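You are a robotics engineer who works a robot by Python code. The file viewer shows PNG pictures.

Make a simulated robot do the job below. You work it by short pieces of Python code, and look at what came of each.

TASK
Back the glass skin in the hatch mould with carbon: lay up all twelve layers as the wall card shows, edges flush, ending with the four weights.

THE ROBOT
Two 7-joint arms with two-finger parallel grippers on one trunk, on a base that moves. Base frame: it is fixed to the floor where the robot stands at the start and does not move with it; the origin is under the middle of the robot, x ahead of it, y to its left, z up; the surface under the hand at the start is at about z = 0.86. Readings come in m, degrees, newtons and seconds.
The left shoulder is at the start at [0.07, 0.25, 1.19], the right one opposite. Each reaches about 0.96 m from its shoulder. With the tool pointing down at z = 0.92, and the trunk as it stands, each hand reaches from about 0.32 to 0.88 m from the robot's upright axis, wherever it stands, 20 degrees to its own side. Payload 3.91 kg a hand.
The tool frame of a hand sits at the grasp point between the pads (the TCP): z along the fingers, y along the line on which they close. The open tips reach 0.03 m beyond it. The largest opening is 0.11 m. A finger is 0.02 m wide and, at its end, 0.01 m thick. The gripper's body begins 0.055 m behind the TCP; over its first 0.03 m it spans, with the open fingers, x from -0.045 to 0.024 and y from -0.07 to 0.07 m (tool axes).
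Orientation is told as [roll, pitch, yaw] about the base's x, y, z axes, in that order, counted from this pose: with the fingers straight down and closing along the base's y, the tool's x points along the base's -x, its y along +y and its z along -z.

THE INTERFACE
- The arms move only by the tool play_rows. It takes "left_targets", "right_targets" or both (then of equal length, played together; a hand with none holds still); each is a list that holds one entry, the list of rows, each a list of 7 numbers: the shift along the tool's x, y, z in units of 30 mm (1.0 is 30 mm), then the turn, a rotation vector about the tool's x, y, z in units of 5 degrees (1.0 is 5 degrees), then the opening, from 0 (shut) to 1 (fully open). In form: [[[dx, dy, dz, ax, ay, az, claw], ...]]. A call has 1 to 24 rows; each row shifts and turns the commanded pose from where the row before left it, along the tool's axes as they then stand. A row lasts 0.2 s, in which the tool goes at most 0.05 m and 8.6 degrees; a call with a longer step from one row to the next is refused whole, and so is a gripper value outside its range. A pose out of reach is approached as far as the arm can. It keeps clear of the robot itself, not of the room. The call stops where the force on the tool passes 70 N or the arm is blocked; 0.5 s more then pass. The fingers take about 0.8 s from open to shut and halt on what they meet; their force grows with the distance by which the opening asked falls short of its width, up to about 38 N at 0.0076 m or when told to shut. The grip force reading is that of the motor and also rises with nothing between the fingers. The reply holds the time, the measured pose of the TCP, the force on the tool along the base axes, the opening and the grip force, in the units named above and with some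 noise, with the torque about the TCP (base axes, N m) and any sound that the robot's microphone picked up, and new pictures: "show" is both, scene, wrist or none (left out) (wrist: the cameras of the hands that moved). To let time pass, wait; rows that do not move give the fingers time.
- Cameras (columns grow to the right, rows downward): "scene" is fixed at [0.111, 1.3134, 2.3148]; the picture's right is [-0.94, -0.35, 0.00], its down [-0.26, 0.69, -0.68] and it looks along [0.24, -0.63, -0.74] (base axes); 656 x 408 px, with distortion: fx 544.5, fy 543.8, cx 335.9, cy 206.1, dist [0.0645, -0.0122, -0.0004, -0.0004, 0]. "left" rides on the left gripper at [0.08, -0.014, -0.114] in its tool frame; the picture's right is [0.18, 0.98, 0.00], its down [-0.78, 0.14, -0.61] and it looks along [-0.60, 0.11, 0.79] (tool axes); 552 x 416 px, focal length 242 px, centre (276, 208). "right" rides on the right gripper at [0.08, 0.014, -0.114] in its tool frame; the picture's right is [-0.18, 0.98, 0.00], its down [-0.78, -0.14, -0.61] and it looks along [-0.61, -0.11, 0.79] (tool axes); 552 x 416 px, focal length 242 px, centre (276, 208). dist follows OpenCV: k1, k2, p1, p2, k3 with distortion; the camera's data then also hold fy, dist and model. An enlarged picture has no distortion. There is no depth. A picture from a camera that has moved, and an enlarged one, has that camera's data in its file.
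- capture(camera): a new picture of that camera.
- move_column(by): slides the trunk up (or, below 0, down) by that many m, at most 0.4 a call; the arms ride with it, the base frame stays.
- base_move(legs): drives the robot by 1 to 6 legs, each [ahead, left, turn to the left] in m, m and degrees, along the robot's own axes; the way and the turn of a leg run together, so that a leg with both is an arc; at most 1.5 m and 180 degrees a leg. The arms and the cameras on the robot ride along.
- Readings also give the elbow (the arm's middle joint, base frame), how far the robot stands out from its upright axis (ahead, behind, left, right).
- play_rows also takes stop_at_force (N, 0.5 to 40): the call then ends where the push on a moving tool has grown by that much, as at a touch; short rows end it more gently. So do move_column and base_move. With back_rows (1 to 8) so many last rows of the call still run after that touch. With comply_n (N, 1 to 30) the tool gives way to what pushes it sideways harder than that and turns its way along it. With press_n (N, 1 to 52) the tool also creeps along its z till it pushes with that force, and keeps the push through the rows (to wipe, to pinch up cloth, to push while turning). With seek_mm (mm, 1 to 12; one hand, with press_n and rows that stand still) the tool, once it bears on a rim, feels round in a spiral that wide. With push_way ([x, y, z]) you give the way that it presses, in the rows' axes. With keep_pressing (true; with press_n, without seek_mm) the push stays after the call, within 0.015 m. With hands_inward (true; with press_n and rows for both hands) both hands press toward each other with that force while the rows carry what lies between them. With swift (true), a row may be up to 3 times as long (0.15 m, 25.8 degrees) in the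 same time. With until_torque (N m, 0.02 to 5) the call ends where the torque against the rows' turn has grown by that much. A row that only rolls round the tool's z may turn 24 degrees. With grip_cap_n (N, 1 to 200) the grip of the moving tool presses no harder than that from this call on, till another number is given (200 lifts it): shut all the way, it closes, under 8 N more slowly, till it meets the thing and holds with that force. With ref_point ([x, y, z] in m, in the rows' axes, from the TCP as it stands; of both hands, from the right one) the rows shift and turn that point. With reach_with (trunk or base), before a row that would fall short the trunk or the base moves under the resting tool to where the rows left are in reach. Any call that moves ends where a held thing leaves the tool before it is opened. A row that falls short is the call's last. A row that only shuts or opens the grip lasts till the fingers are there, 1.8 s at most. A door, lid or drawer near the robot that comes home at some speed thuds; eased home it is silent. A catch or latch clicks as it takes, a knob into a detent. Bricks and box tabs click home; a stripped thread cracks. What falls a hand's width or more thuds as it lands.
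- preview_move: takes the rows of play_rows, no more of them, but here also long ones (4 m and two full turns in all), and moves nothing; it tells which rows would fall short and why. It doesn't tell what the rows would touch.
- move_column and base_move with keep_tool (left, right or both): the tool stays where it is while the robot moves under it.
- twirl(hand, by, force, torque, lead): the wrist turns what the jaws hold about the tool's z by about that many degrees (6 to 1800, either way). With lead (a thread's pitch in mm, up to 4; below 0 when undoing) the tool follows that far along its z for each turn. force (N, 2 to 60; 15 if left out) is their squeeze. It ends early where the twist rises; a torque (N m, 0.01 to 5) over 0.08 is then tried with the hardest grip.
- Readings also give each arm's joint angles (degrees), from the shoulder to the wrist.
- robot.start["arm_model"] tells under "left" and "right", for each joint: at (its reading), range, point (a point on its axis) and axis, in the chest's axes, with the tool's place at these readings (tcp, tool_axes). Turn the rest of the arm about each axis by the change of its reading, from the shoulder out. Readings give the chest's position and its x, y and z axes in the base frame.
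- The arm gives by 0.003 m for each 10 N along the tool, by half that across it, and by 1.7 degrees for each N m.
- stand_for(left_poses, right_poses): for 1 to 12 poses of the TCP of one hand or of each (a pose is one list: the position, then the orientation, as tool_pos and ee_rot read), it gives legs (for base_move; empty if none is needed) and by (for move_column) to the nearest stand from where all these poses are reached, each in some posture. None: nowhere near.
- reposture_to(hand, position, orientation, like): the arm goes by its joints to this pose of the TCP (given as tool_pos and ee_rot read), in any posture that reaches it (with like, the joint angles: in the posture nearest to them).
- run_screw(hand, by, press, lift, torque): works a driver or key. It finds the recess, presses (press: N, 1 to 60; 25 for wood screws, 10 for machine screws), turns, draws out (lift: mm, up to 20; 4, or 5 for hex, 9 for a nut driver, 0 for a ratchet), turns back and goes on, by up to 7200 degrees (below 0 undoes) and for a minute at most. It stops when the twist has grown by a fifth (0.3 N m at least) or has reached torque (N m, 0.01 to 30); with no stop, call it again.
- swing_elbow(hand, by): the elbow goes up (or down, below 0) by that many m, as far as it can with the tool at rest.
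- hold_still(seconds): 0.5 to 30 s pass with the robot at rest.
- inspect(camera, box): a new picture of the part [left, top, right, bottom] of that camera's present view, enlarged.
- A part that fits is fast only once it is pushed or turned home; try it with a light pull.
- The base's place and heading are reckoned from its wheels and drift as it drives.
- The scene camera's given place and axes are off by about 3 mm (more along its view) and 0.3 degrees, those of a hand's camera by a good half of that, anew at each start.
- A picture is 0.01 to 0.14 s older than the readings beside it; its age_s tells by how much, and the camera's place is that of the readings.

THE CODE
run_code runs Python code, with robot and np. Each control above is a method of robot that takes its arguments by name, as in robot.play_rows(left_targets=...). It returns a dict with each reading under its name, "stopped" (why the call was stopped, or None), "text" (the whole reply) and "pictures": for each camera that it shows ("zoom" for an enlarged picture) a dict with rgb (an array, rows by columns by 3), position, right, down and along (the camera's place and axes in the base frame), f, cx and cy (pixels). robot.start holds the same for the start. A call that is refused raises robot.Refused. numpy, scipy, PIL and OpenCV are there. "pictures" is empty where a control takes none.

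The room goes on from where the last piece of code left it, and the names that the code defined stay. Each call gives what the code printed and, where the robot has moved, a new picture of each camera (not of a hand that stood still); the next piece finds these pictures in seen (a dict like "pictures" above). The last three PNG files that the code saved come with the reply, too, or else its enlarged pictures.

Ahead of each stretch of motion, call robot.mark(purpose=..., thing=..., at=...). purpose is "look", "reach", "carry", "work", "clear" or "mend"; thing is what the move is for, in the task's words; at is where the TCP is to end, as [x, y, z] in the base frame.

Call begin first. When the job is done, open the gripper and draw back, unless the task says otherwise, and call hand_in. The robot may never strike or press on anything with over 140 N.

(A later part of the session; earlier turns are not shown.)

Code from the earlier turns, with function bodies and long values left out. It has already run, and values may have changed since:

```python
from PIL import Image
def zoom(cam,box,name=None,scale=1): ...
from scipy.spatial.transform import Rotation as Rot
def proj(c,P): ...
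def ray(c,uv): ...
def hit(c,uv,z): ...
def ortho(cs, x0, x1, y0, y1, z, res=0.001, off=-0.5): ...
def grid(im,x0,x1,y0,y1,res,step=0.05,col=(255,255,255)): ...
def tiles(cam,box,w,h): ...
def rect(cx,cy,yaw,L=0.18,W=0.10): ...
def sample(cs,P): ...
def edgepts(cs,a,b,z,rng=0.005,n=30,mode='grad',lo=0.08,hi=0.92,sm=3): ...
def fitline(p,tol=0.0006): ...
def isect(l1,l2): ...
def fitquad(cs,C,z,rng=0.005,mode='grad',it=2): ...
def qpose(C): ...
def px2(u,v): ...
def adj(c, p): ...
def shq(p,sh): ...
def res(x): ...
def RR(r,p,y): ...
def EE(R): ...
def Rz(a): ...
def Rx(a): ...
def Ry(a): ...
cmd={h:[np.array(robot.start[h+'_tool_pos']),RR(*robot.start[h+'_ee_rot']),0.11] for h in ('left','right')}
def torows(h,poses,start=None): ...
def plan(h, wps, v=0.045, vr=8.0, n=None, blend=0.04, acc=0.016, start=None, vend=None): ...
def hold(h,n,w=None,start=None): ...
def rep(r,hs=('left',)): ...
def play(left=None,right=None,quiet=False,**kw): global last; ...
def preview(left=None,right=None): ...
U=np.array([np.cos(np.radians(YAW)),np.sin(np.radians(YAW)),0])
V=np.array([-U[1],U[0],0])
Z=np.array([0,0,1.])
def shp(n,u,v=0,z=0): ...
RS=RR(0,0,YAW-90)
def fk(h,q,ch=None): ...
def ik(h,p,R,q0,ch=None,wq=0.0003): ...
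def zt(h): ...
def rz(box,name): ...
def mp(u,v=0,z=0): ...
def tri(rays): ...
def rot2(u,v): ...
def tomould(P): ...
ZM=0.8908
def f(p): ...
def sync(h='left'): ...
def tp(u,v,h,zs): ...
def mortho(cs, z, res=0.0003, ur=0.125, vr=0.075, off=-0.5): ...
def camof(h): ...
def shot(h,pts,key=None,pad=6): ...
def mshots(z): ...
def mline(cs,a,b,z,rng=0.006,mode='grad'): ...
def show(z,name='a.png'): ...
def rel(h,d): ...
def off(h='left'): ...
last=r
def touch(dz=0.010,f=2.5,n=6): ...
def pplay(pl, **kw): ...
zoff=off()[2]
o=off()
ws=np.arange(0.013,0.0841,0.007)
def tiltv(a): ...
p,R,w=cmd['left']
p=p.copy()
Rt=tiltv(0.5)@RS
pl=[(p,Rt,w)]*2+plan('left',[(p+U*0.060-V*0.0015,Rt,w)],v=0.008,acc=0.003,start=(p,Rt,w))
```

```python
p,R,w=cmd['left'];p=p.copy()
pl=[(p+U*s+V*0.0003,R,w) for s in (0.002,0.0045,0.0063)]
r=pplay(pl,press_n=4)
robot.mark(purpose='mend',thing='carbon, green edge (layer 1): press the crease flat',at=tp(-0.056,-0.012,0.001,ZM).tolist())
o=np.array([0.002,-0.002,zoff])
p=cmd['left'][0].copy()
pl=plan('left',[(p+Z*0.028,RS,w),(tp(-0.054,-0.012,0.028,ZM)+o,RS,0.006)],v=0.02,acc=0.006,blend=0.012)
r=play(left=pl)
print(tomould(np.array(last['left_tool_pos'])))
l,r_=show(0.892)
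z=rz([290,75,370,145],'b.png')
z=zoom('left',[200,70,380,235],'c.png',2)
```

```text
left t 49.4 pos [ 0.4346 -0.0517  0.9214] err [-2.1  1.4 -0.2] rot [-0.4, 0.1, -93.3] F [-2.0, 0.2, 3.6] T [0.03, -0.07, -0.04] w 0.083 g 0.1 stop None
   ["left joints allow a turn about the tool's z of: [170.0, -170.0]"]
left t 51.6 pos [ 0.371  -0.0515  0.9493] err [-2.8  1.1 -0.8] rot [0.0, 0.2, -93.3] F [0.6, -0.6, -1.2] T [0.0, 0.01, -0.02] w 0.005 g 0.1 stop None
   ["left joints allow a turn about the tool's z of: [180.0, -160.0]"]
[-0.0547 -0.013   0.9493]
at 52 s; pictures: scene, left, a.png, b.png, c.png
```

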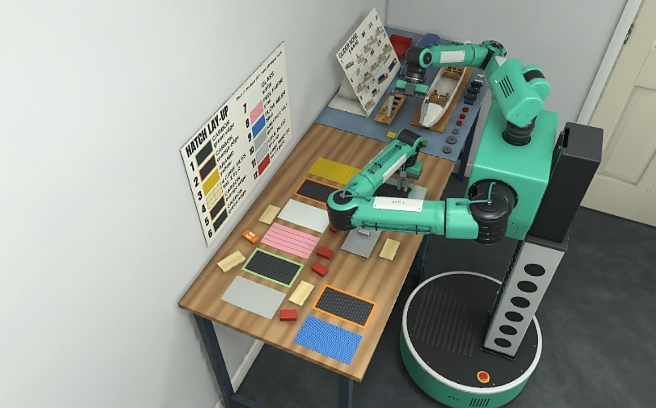

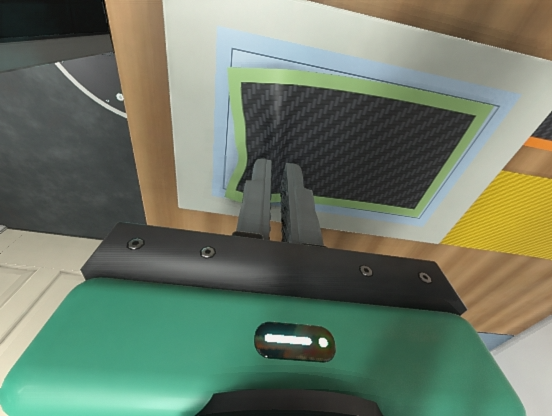

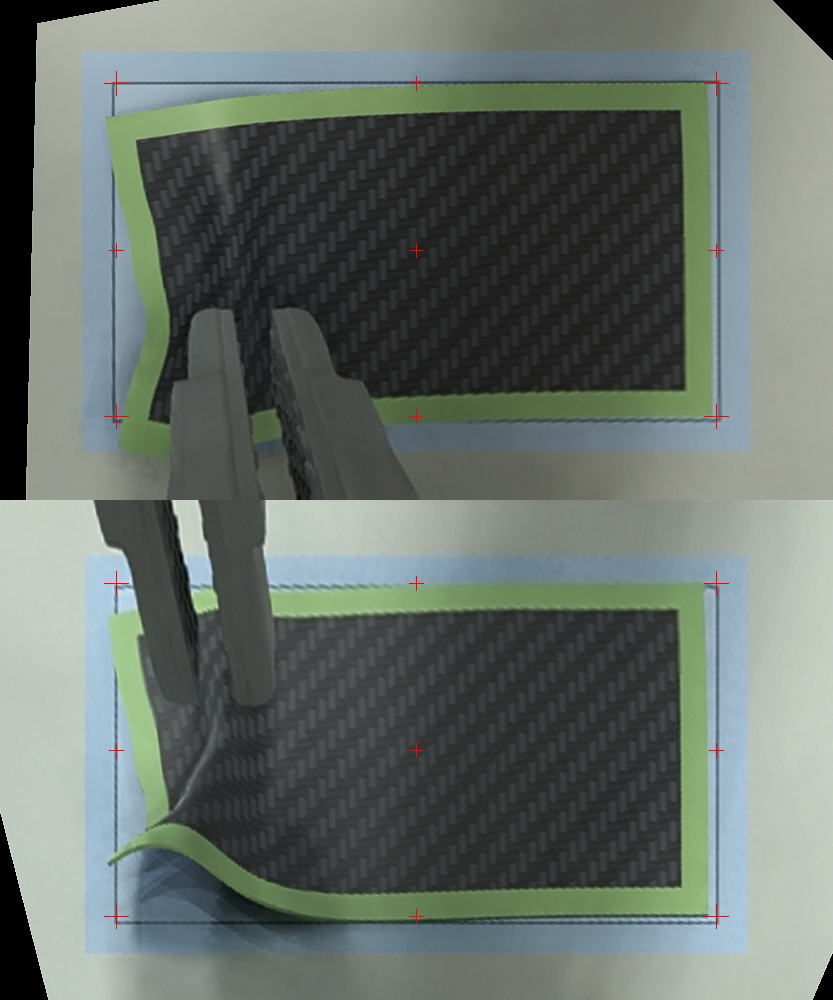

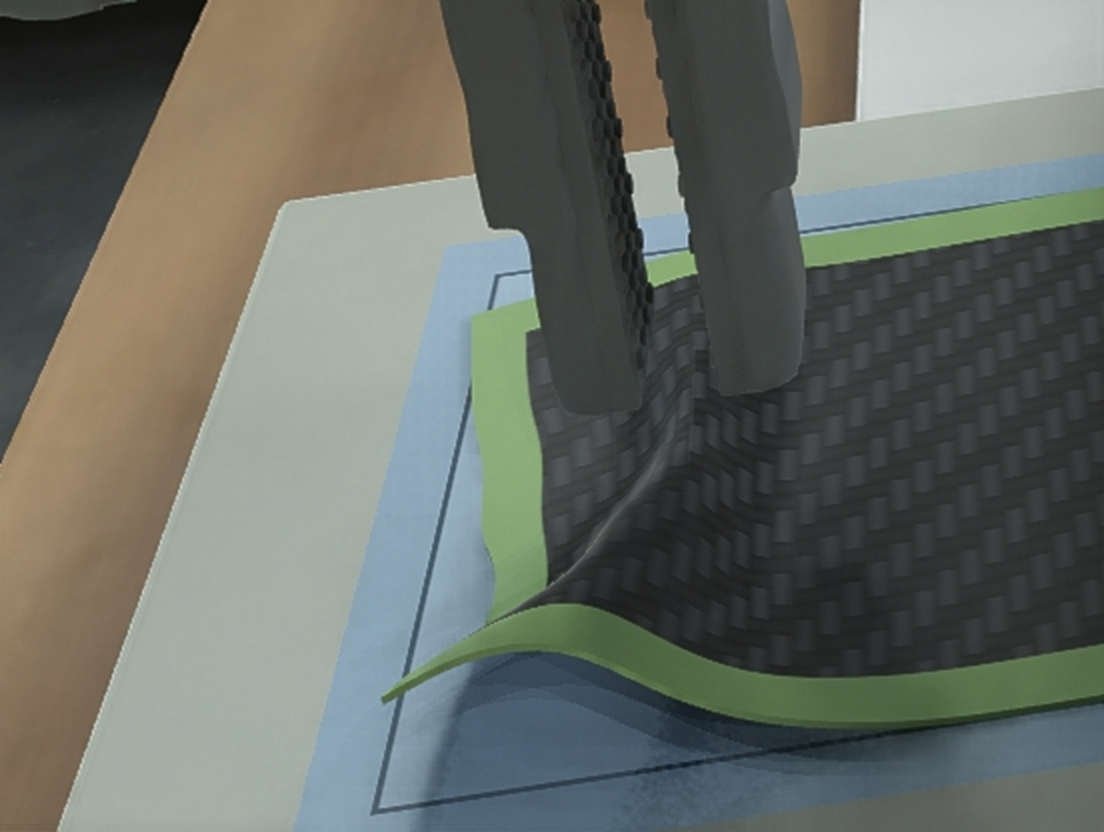

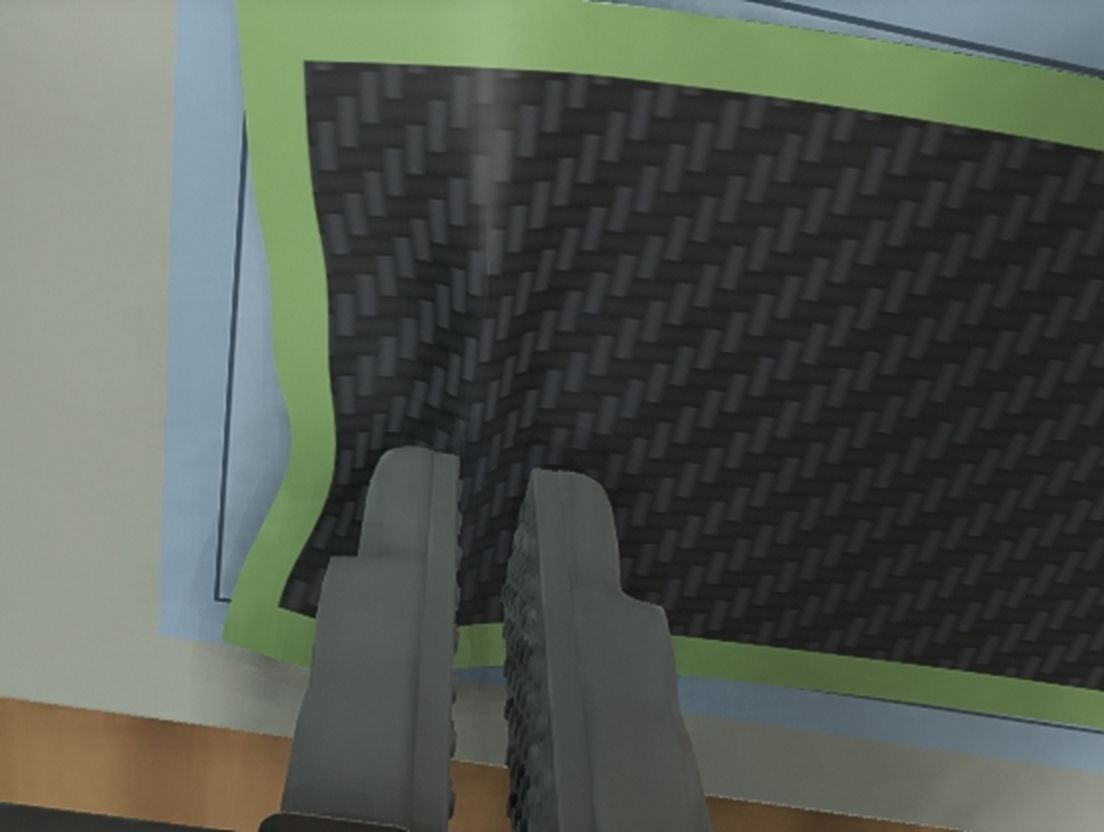

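```python
o=off()
pl=plan('left',[(tp(-0.059,-0.012,0.018,ZM)+o,RS,0.0),(tp(-0.058,-0.012,0.003,ZM)+o,RS,0.0)],v=0.007,acc=0.005,blend=0.004)
r=play(left=pl)
r=touch(0.007,f=5,n=4)
print(tomould(np.array(last['left_tool_pos'])))
z=rz([290,75,370,145],'b.png')
p=cmd['left'][0].copy()
r=play(left=plan('left',[(p+Z*0.025,RS,0.0)],v=0.015,acc=0.008))
l,r_=show(0.892)
z=rz([290,75,370,145],'c.png')
```

```text
left t 52.9 pos [ 0.3685 -0.0495  0.9234] err [-2.1  1.9 -1.2] rot [-0.1, 0.3, -93.3] F [0.0, 0.8, -0.3] T [-0.02, -0.02, 0.0] w 0.0 g 29.4 stop None
   ["left joints allow a turn about the tool's z of: [180.0, -160.0]"]
left t 54.1 pos [ 0.3678 -0.0495  0.9218] err [-2.8  1.9  4.2] rot [0.0, 0.3, -93.3] F [1.1, -0.6, 0.0] T [0.0, 0.02, 0.02] w 0.0 g 28.5 stop stopped in row 4 (left hand): the force on the tool changed by as much as was asked; the commanded pose now lies on the row's line, as far along as the tool got
   ["left joints allow a turn about the tool's z of: [180.0, -160.0]", "stopped in row 4 (left hand): the force on the tool changed by as much as was asked; the commanded pose now lies on the row's line, as far along as the tool got"]
[-0.058  -0.0112  0.9218]
left t 55.2 pos [ 0.3681 -0.0497  0.9469] err [-2.5  1.7 -1.1] rot [0.0, 0.2, -93.3] F [0.0, 0.2, -0.1] T [-0.02, 0.02, 0.02] w 0.0 g 29.3 stop None
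   ["left joints allow a turn about the tool's z of: [180.0, -160.0]"]
at 55 s; pictures: scene, left, b.png, a.png, c.png
```

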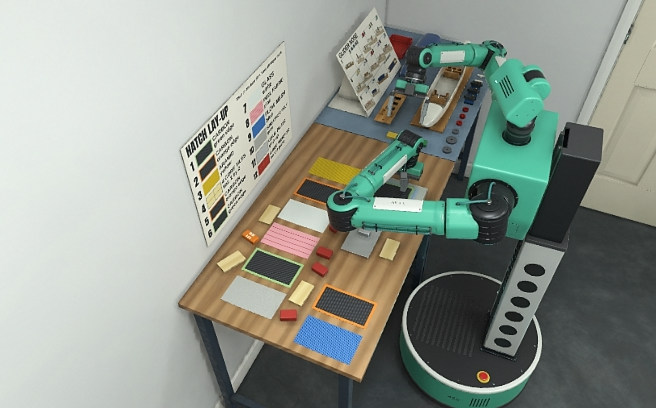

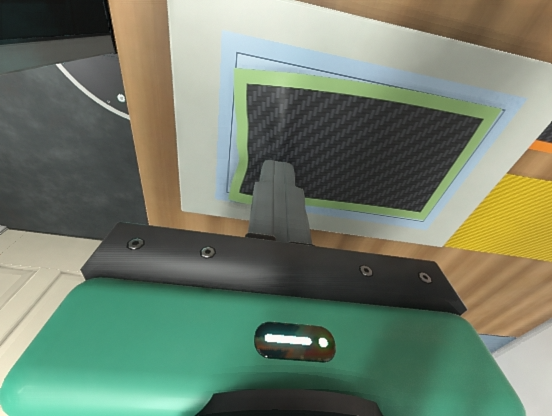

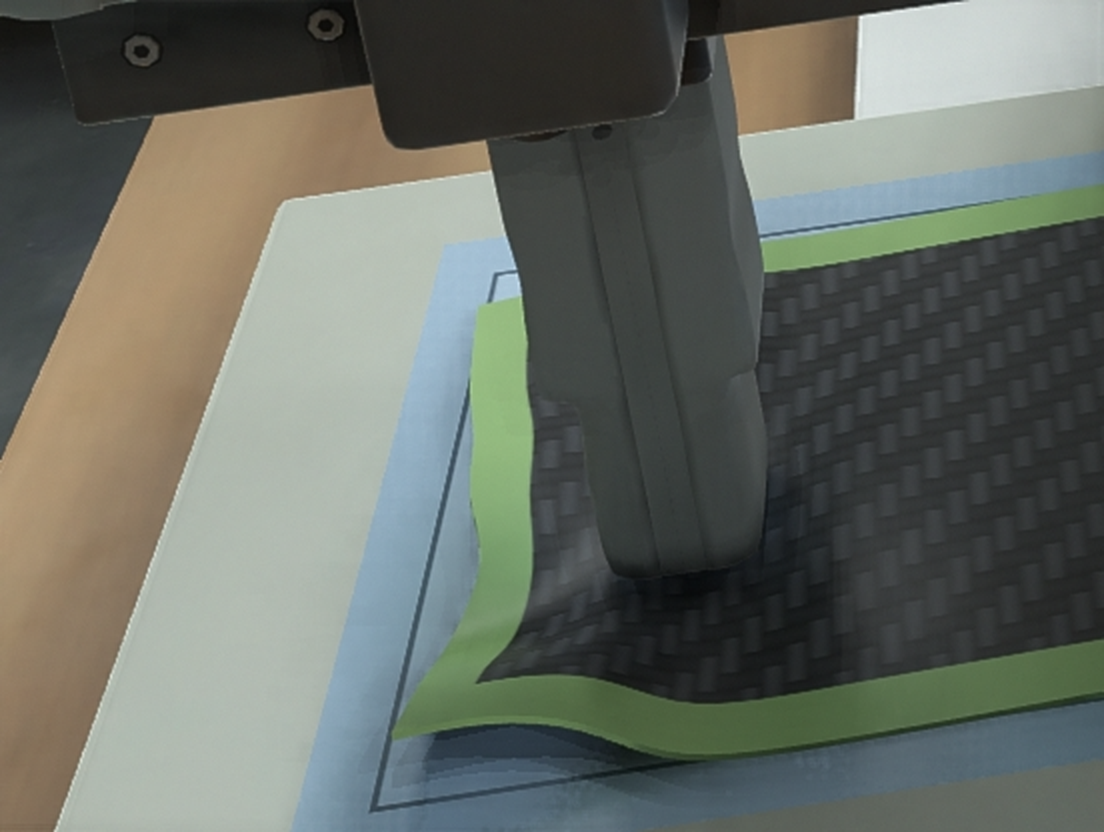

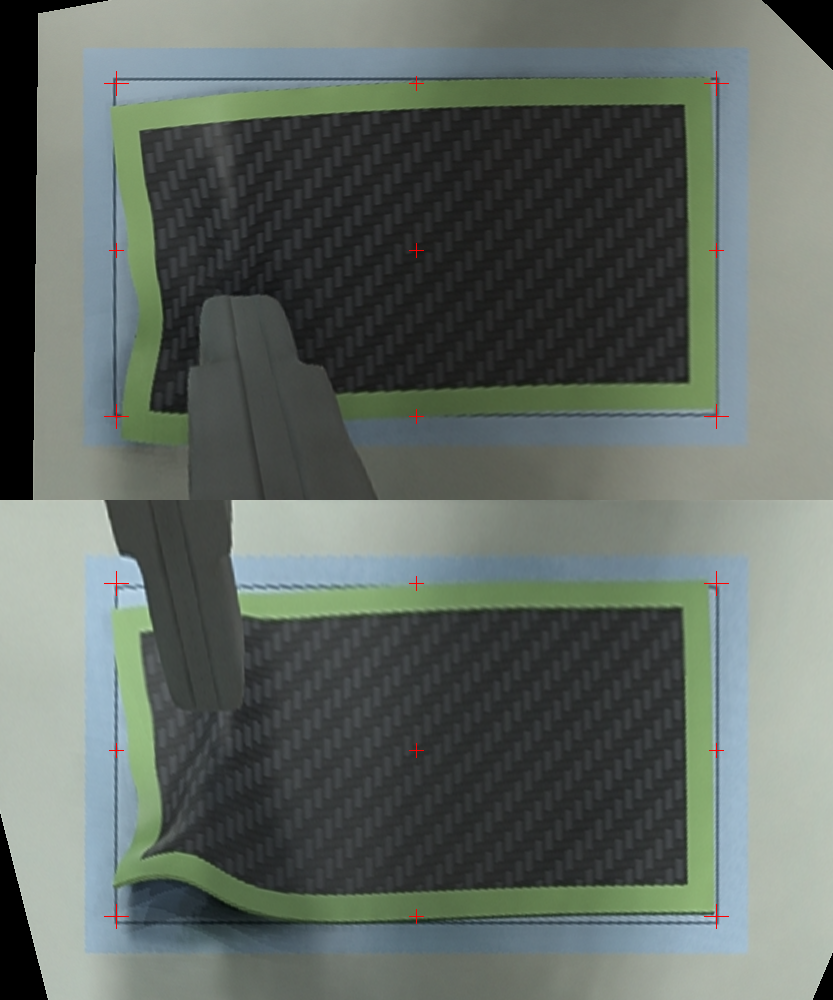

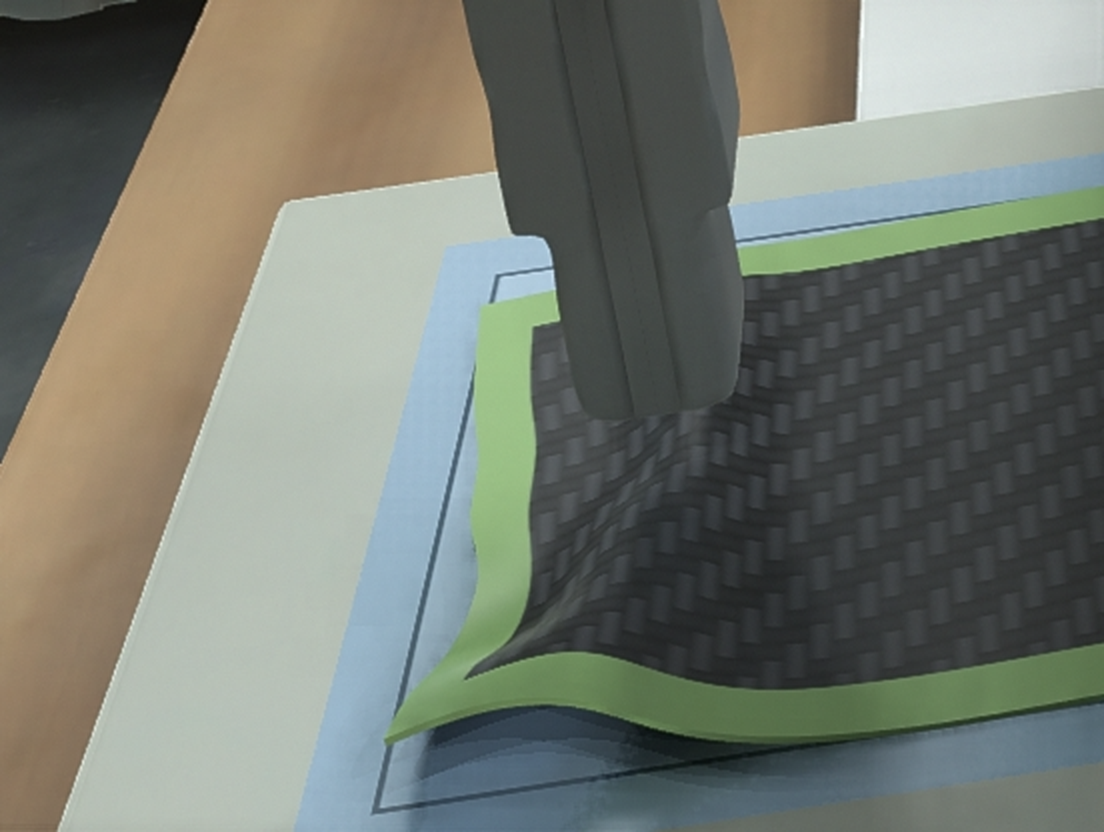

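```python
pts=[mp(a,b,0.892) for a in (-0.10,-0.02) for b in (-0.06,0.06)]
l=shot('left',pts);r_=shot('right',pts,'rightP')
ims=[]
for cs in (l,r_):
    im=mortho(cs,0.8925,res=0.00015,ur=0.105,vr=0.06)[:,:640]
    im=np.clip((im/255.)**0.6*255,0,255).astype(np.uint8);ims.append(im)
Image.fromarray(np.hstack(ims)).save('a.png')
z=zoom('scene',[375,175,430,220],'c.png',2)
```

```text
at 55 s; pictures: a.png, c.png
```

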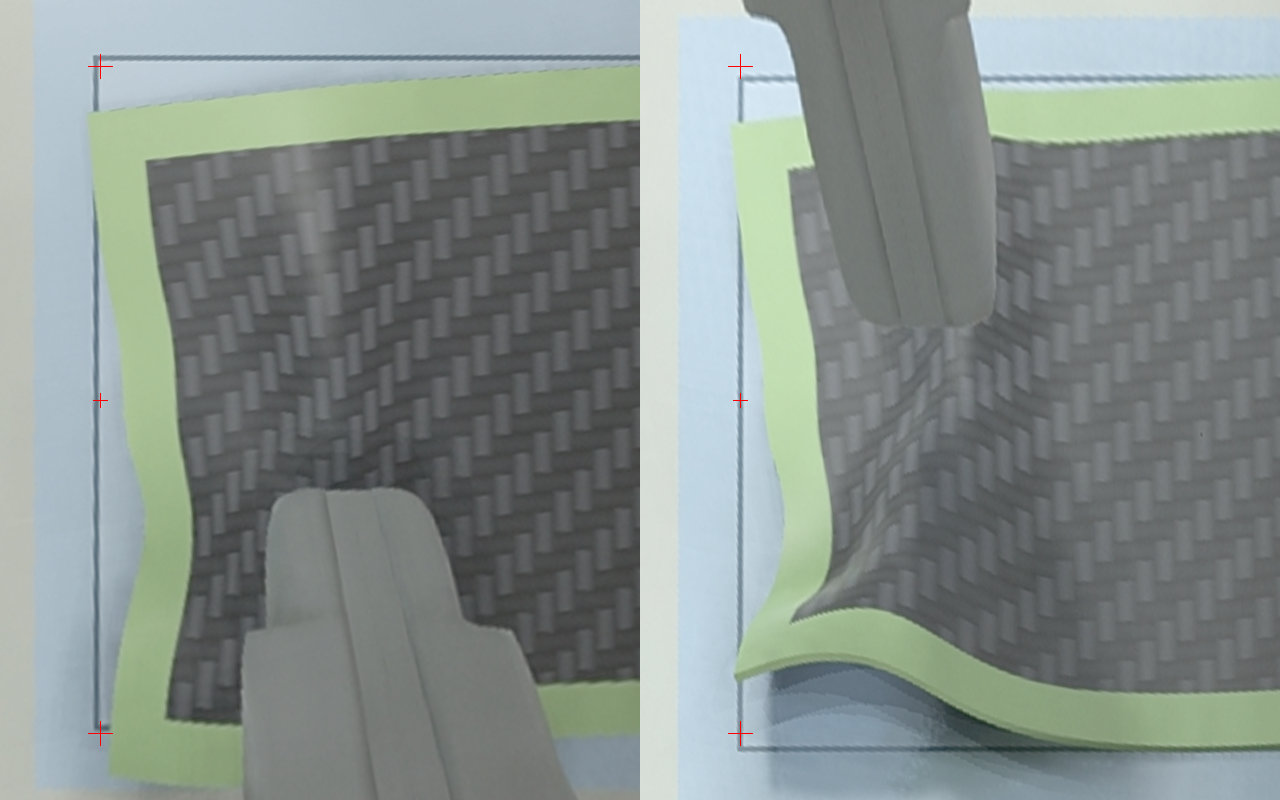

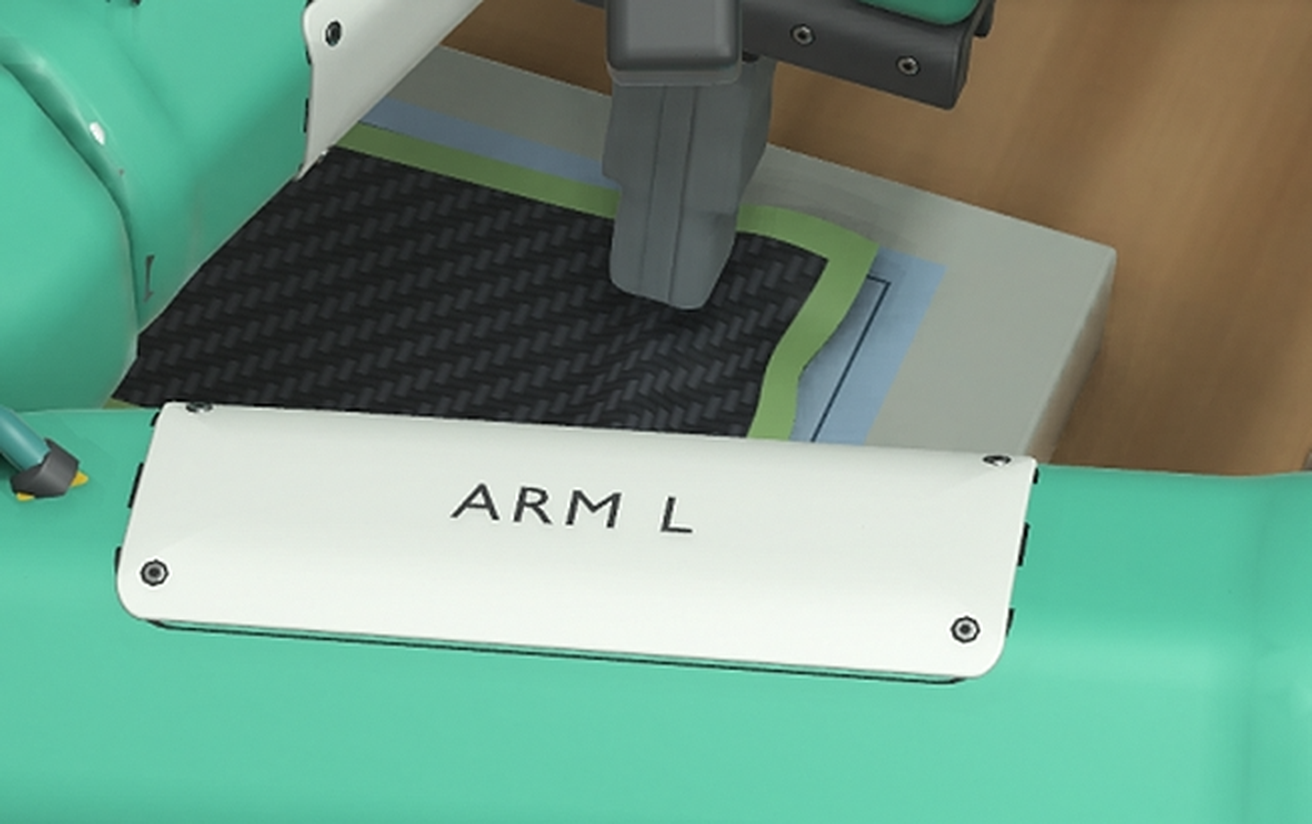

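```python
robot.mark(purpose='mend',thing='carbon, green edge (layer 1): draw the near end straight',at=tp(-0.05,-0.028,0.001,ZM).tolist())
o=off()
pl=plan('left',[(tp(-0.046,-0.028,0.018,ZM)+o,RS,0.04),(tp(-0.046,-0.028,0.003,ZM)+o,RS,0.04)],v=0.010,acc=0.006,blend=0.006)
r=play(left=pl)
r=touch(0.006,f=3,n=3)
print(tomould(np.array(last['left_tool_pos'])))
z=rz([290,75,370,145],'b.png')
p=cmd['left'][0].copy()
pl=[(p,RS,0.04)]*3+[(p-U*s,RS,w) for s,w in ((0.001,0.0435),(0.0027,0.047),(0.0044,0.0505),(0.0045,0.0505))]
r=pplay(pl,press_n=8)
print(tomould(np.array(last['left_tool_pos'])))
l,r_=show(0.892)
z=rz([290,75,370,145],'c.png')
```

```text
left t 56.8 pos [ 0.3796 -0.0662  0.9233] err [-1.7  2.5 -1.6] rot [0.0, -0.1, -93.3] F [-0.2, -0.4, -0.3] T [-0.01, 0.0, -0.01] w 0.04 g 0.1 stop None
   ["left joints allow a turn about the tool's z of: [180.0, -160.0]"]
left t 58.0 pos [ 0.3772 -0.066   0.9214] err [-4.1  2.7  2.5] rot [0.0, -0.1, -93.3] F [0.1, 0.5, 0.7] T [0.0, 0.01, 0.0] w 0.04 g 0.0 stop stopped in row 3 (left hand): the force on the tool changed by as much as was asked; the commanded pose now lies on the row's line, as far along as the tool got
   ["left joints allow a turn about the tool's z of: [180.0, -170.0]", "stopped in row 3 (left hand): the force on the tool changed by as much as was asked; the commanded pose now lies on the row's line, as far along as the tool got"]
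[-0.0477 -0.0271  0.9214]
left t 59.7 pos [ 0.3767 -0.0661  0.9213] err [-0.1  2.3 -1.7] rot [0.1, -0.3, -93.2] F [4.5, -0.8, 6.9] T [-0.03, -0.01, 0.0] w 0.0503 g 0.0 stop None
   ["left joints allow a turn about the tool's z of: [180.0, -160.0]"]
[-0.0482 -0.0272  0.9213]
at 60 s; pictures: scene, left, b.png, a.png, c.png
```

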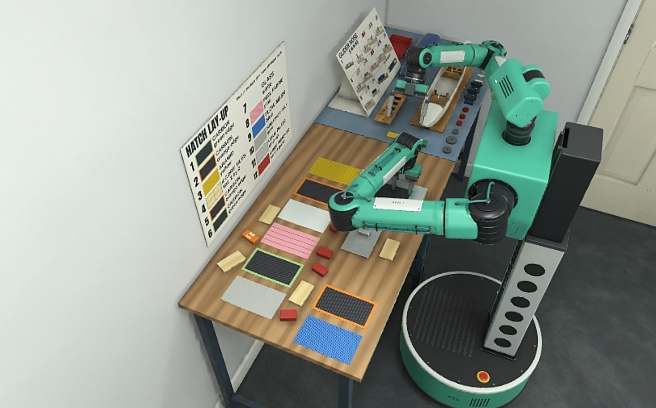

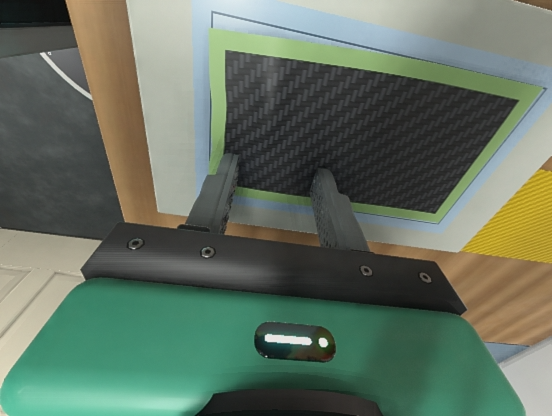

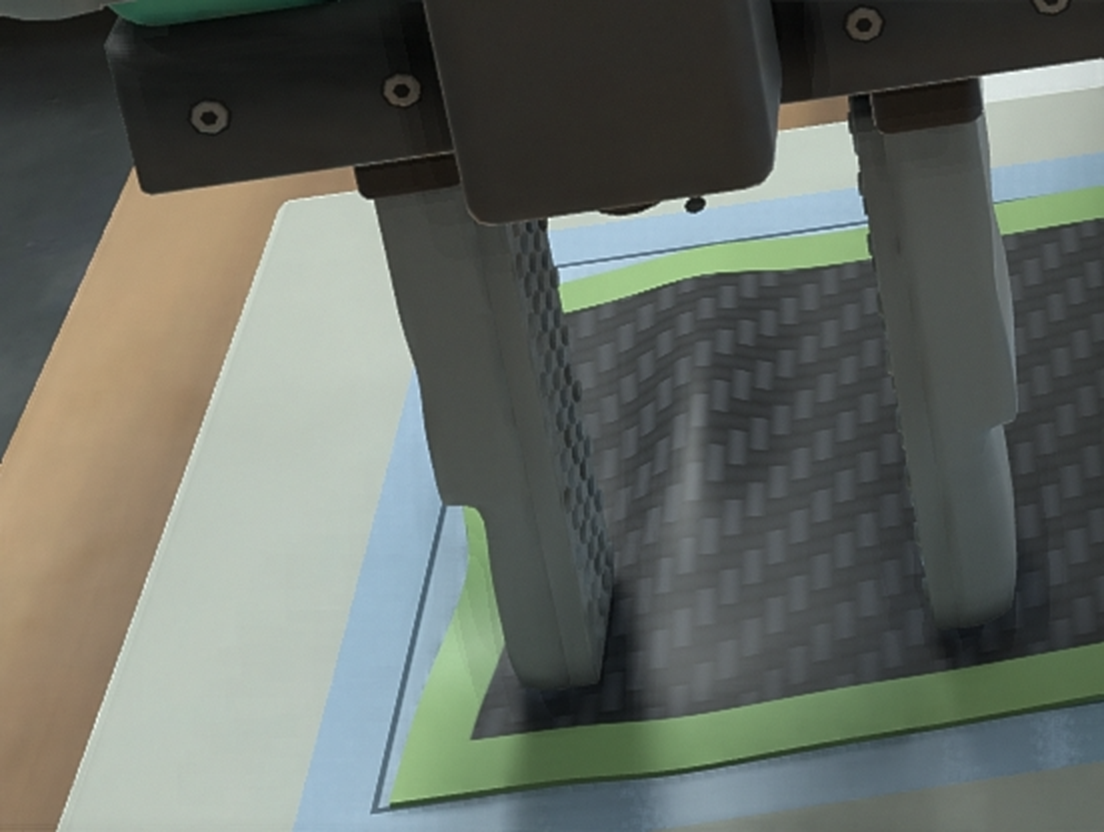

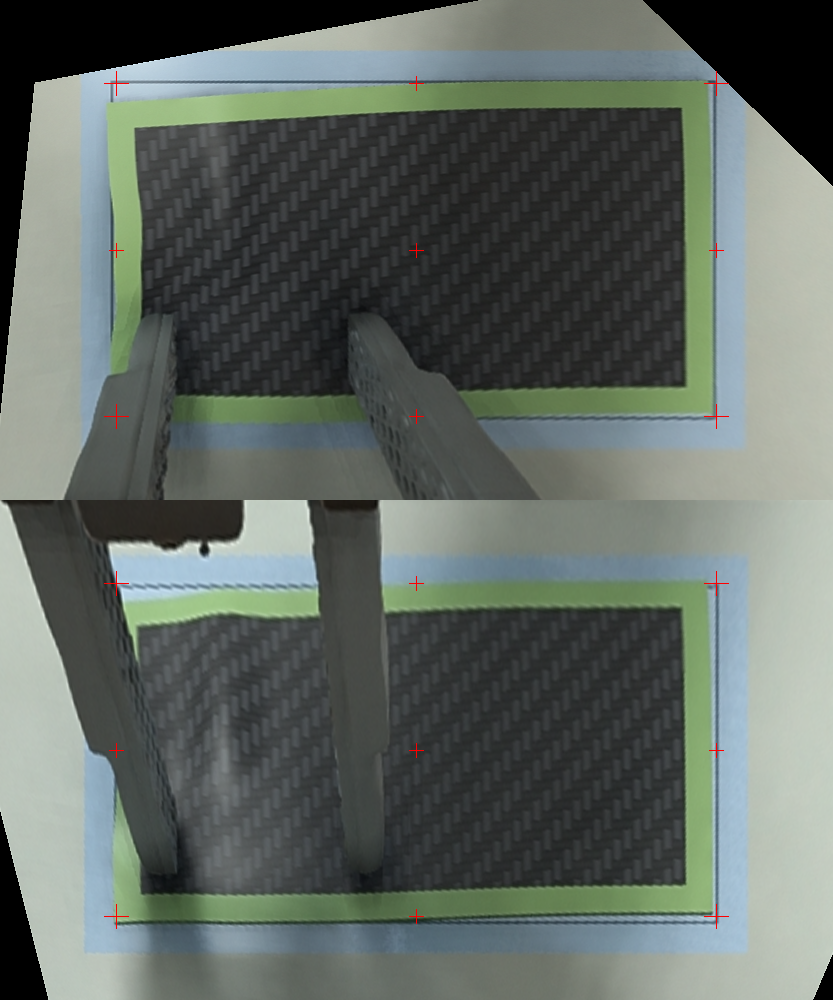

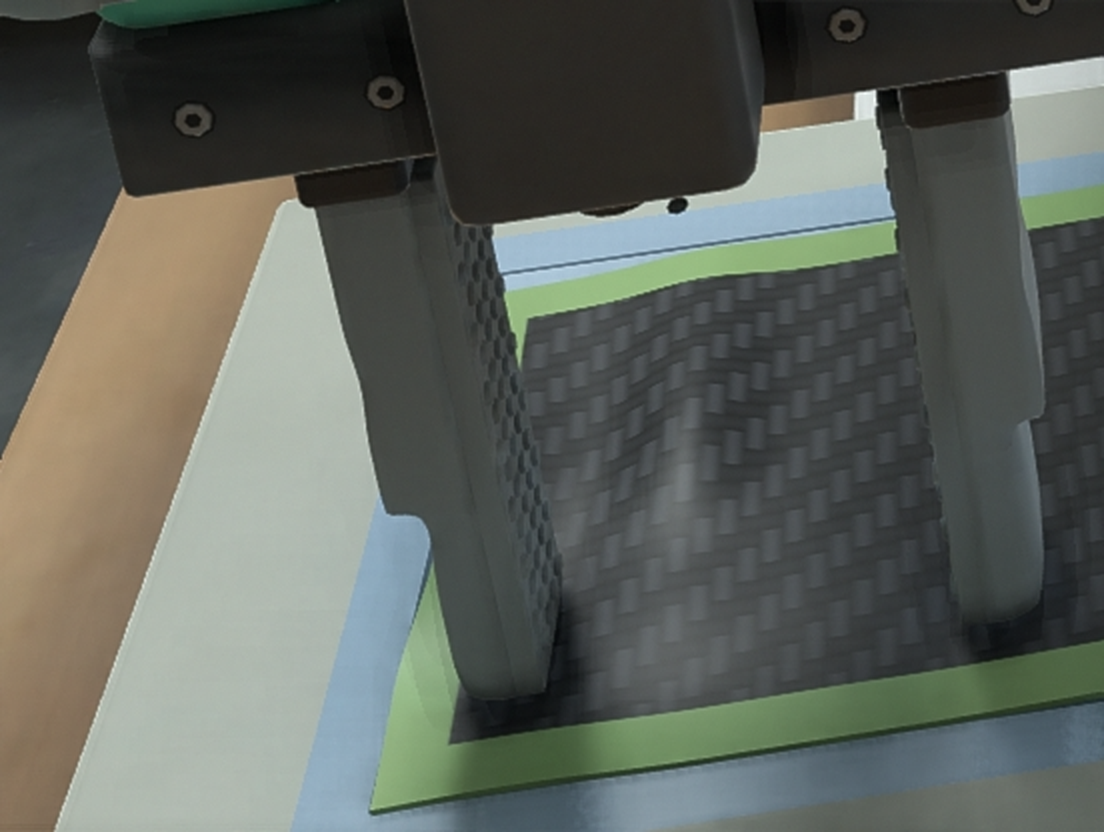

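```python
cmd['left'][0]=cmd['left'][0]+np.array([-0.0020,0.0017,-zoff]);zoff=0.0
ZT=0.862
PW=0.030;PU=-0.059
def reach_sheet(n,label,hz=0.035,via=[]):
    pin=shp(n,PU,0,ZT+0.03)
    robot.mark(purpose='reach',thing=label,at=pin.tolist())
    p,R,w=cmd['left']
    top=max(p[2]+hz,pin[2]+0.05)
    pl=plan('left',[(np.r_[p[:2],top],R,w)]+via+[(np.r_[pin[:2],top-0.005],RS,PW),(pin+Z*0.004,RS,PW)],v=0.04,acc=0.012,blend=0.03,vend=0.008)
    r=play(left=pl)
    return pin
def sheetlook(n,name='b.png'):
    pts=[shp(n,a,b,ZT) for a in (-0.10,0.10) for b in (-0.06,0.06)]
    cs=shot('left',pts)
    def ln(a,b,rng=0.005):
        p,g=edgepts(cs,shp(n,*a)[:2],shp(n,*b)[:2],ZT,rng,lo=0,hi=1);m,t,q=fitline(p,0.0004)
        t0=np.array(last['left_tool_pos'])[:2]
        m=np.array([(m-t0)@U[:2],(m-t0)@V[:2]]);t=np.array([t@U[:2],t@V[:2]])
        k=0 if a[0]==b[0] else 1
        return round(1000*(m[k]-t[k]/t[1-k]*m[1-k]),1),round(np.degrees(np.arctan(t[k]/t[1-k])),2),round(q,2)
    print('from TCP: near',ln((-0.09,0.015),(-0.09,0.047)),'far',ln((0.09,-0.045),(0.09,0.045)),'left',ln((-0.08,0.05),(0.08,0.05)),'right',ln((0.0,-0.05),(0.08,-0.05)))
    zoom('left',[170,60,540,260],name,2)
pin=reach_sheet('orangeF','carbon, orange edge (layer 2)')
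sheetlook('orangeF')
def rshow(z,name='a.png'):
    pts=[mp(a,b,z) for a in (-0.11,0.11) for b in (-0.065,0.065)]
    r_=shot('right',pts,'rightP');Image.fromarray(mortho(r_,z,res=0.00022)).save(name);return r_
r_=rshow(0.892)
z=rz([290,75,370,145],'c.png')
```

```text
left t 62.6 pos [0.6043 0.022  0.8943] err [-0.2  1.6 -1.7] rot [-0.2, -0.1, -93.4] F [-0.4, 0.4, -0.8] T [0.01, 0.01, -0.04] w 0.0299 g 0.1 stop None
   ["left joints allow a turn about the tool's z of: [140.0, -200.0]"]
from TCP: near (np.float64(-32.0), np.float64(1.16), np.float64(1.0)) far (np.float64(147.5), np.float64(1.06), np.float64(1.0)) left (np.float64(48.7), np.float64(0.27), np.float64(0.77)) right (np.float64(-49.2), np.float64(-0.88), np.float64(0.9))
at 63 s; pictures: scene, left, b.png, a.png, c.png
```

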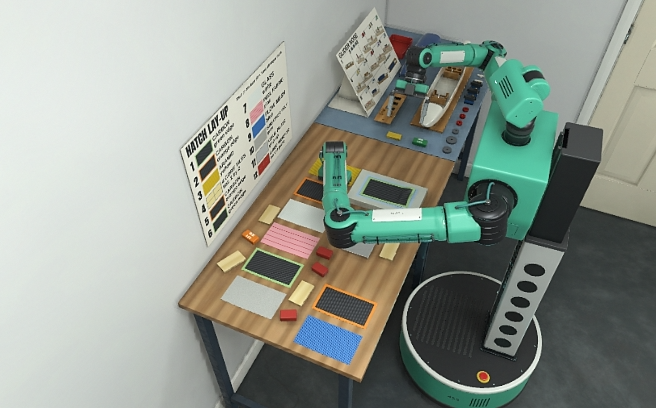

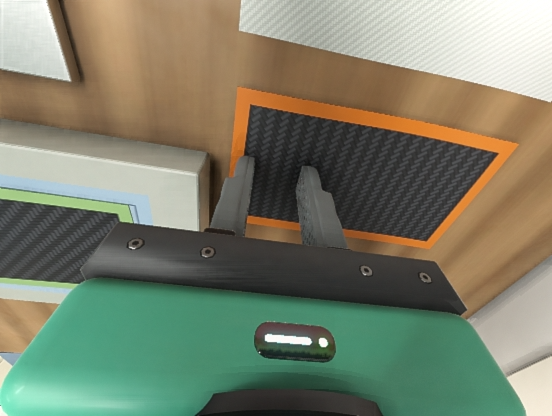

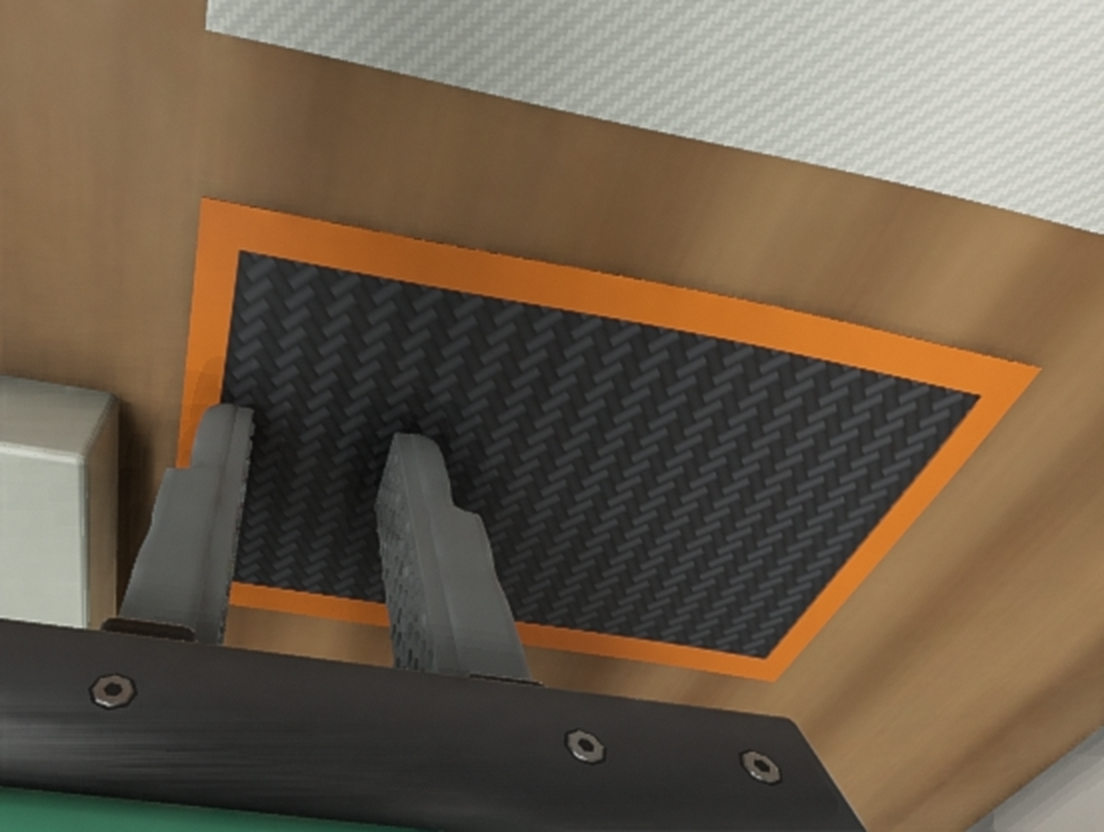

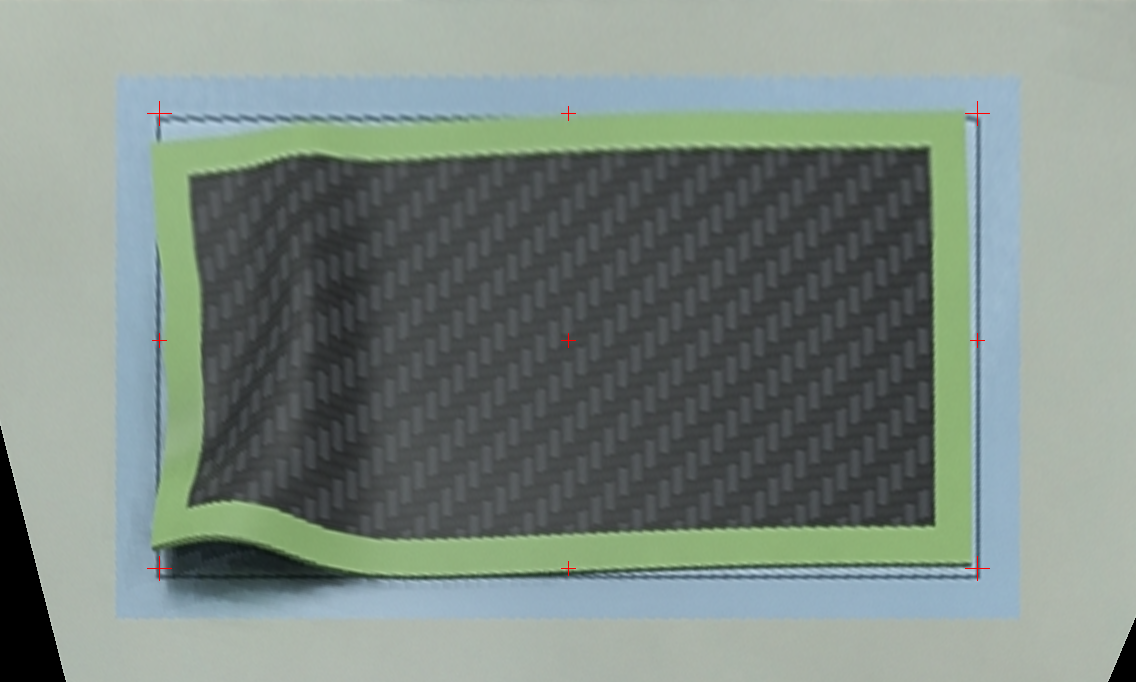

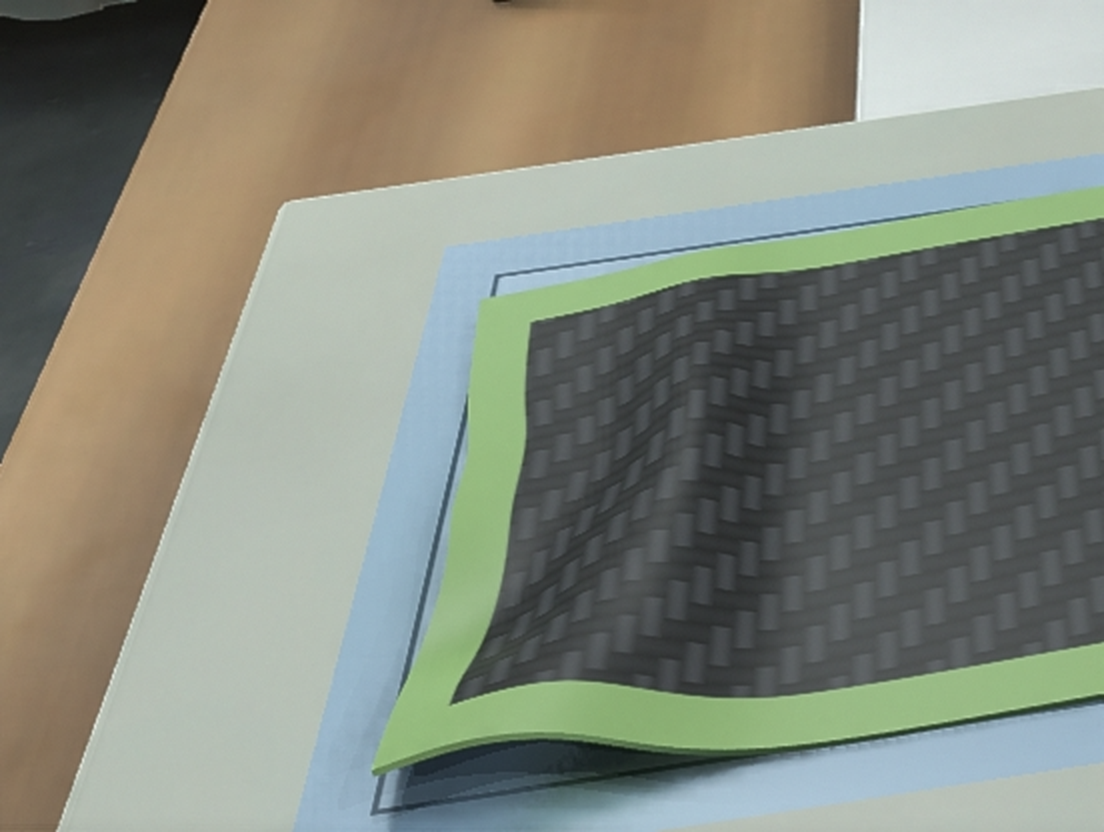

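```python
def pinch(label,f=5):
    p,R,w=cmd['left'];p=p.copy()
    robot.mark(purpose='work',thing=label+': pinch up',at=p.tolist())
    pl=[(p,R,w)]*4+[(p+U*1e-4*(i%2),R,x) for i,x in enumerate(np.r_[np.linspace(w,0,5)[1:],0,0])]
    r=pplay(pl,press_n=f)
    p=cmd['left'][0].copy()
    pl=[(p+Z*dz,R,0.0) for dz in (0.0007,0.0014,0.0022,0.004,0.009,0.015)]
    r=play(left=pl)
    return r
r=pinch('carbon, orange edge (layer 2)')
z=zoom('left',[170,60,540,260],'a.png',2)
```

```text
left t 65.8 pos [0.6049 0.0205 0.8898] err [ 0.3  0.1 -6.2] rot [0.1, -0.1, -93.3] F [0.0, -0.5, 3.3] T [0.02, -0.06, -0.02] w 0.0026 g 37.6 stop None
   ["left joints allow a turn about the tool's z of: [140.0, -200.0]"]
left t 67.4 pos [0.6037 0.0207 0.9043] err [-0.9  0.3  0.5] rot [0.1, 0.0, -93.3] F [-0.2, -0.4, 0.3] T [-0.01, -0.01, 0.02] w 0.0026 g 37.6 stop None
   ["left joints allow a turn about the tool's z of: [140.0, -200.0]"]
at 67 s; pictures: scene, left, a.png
```

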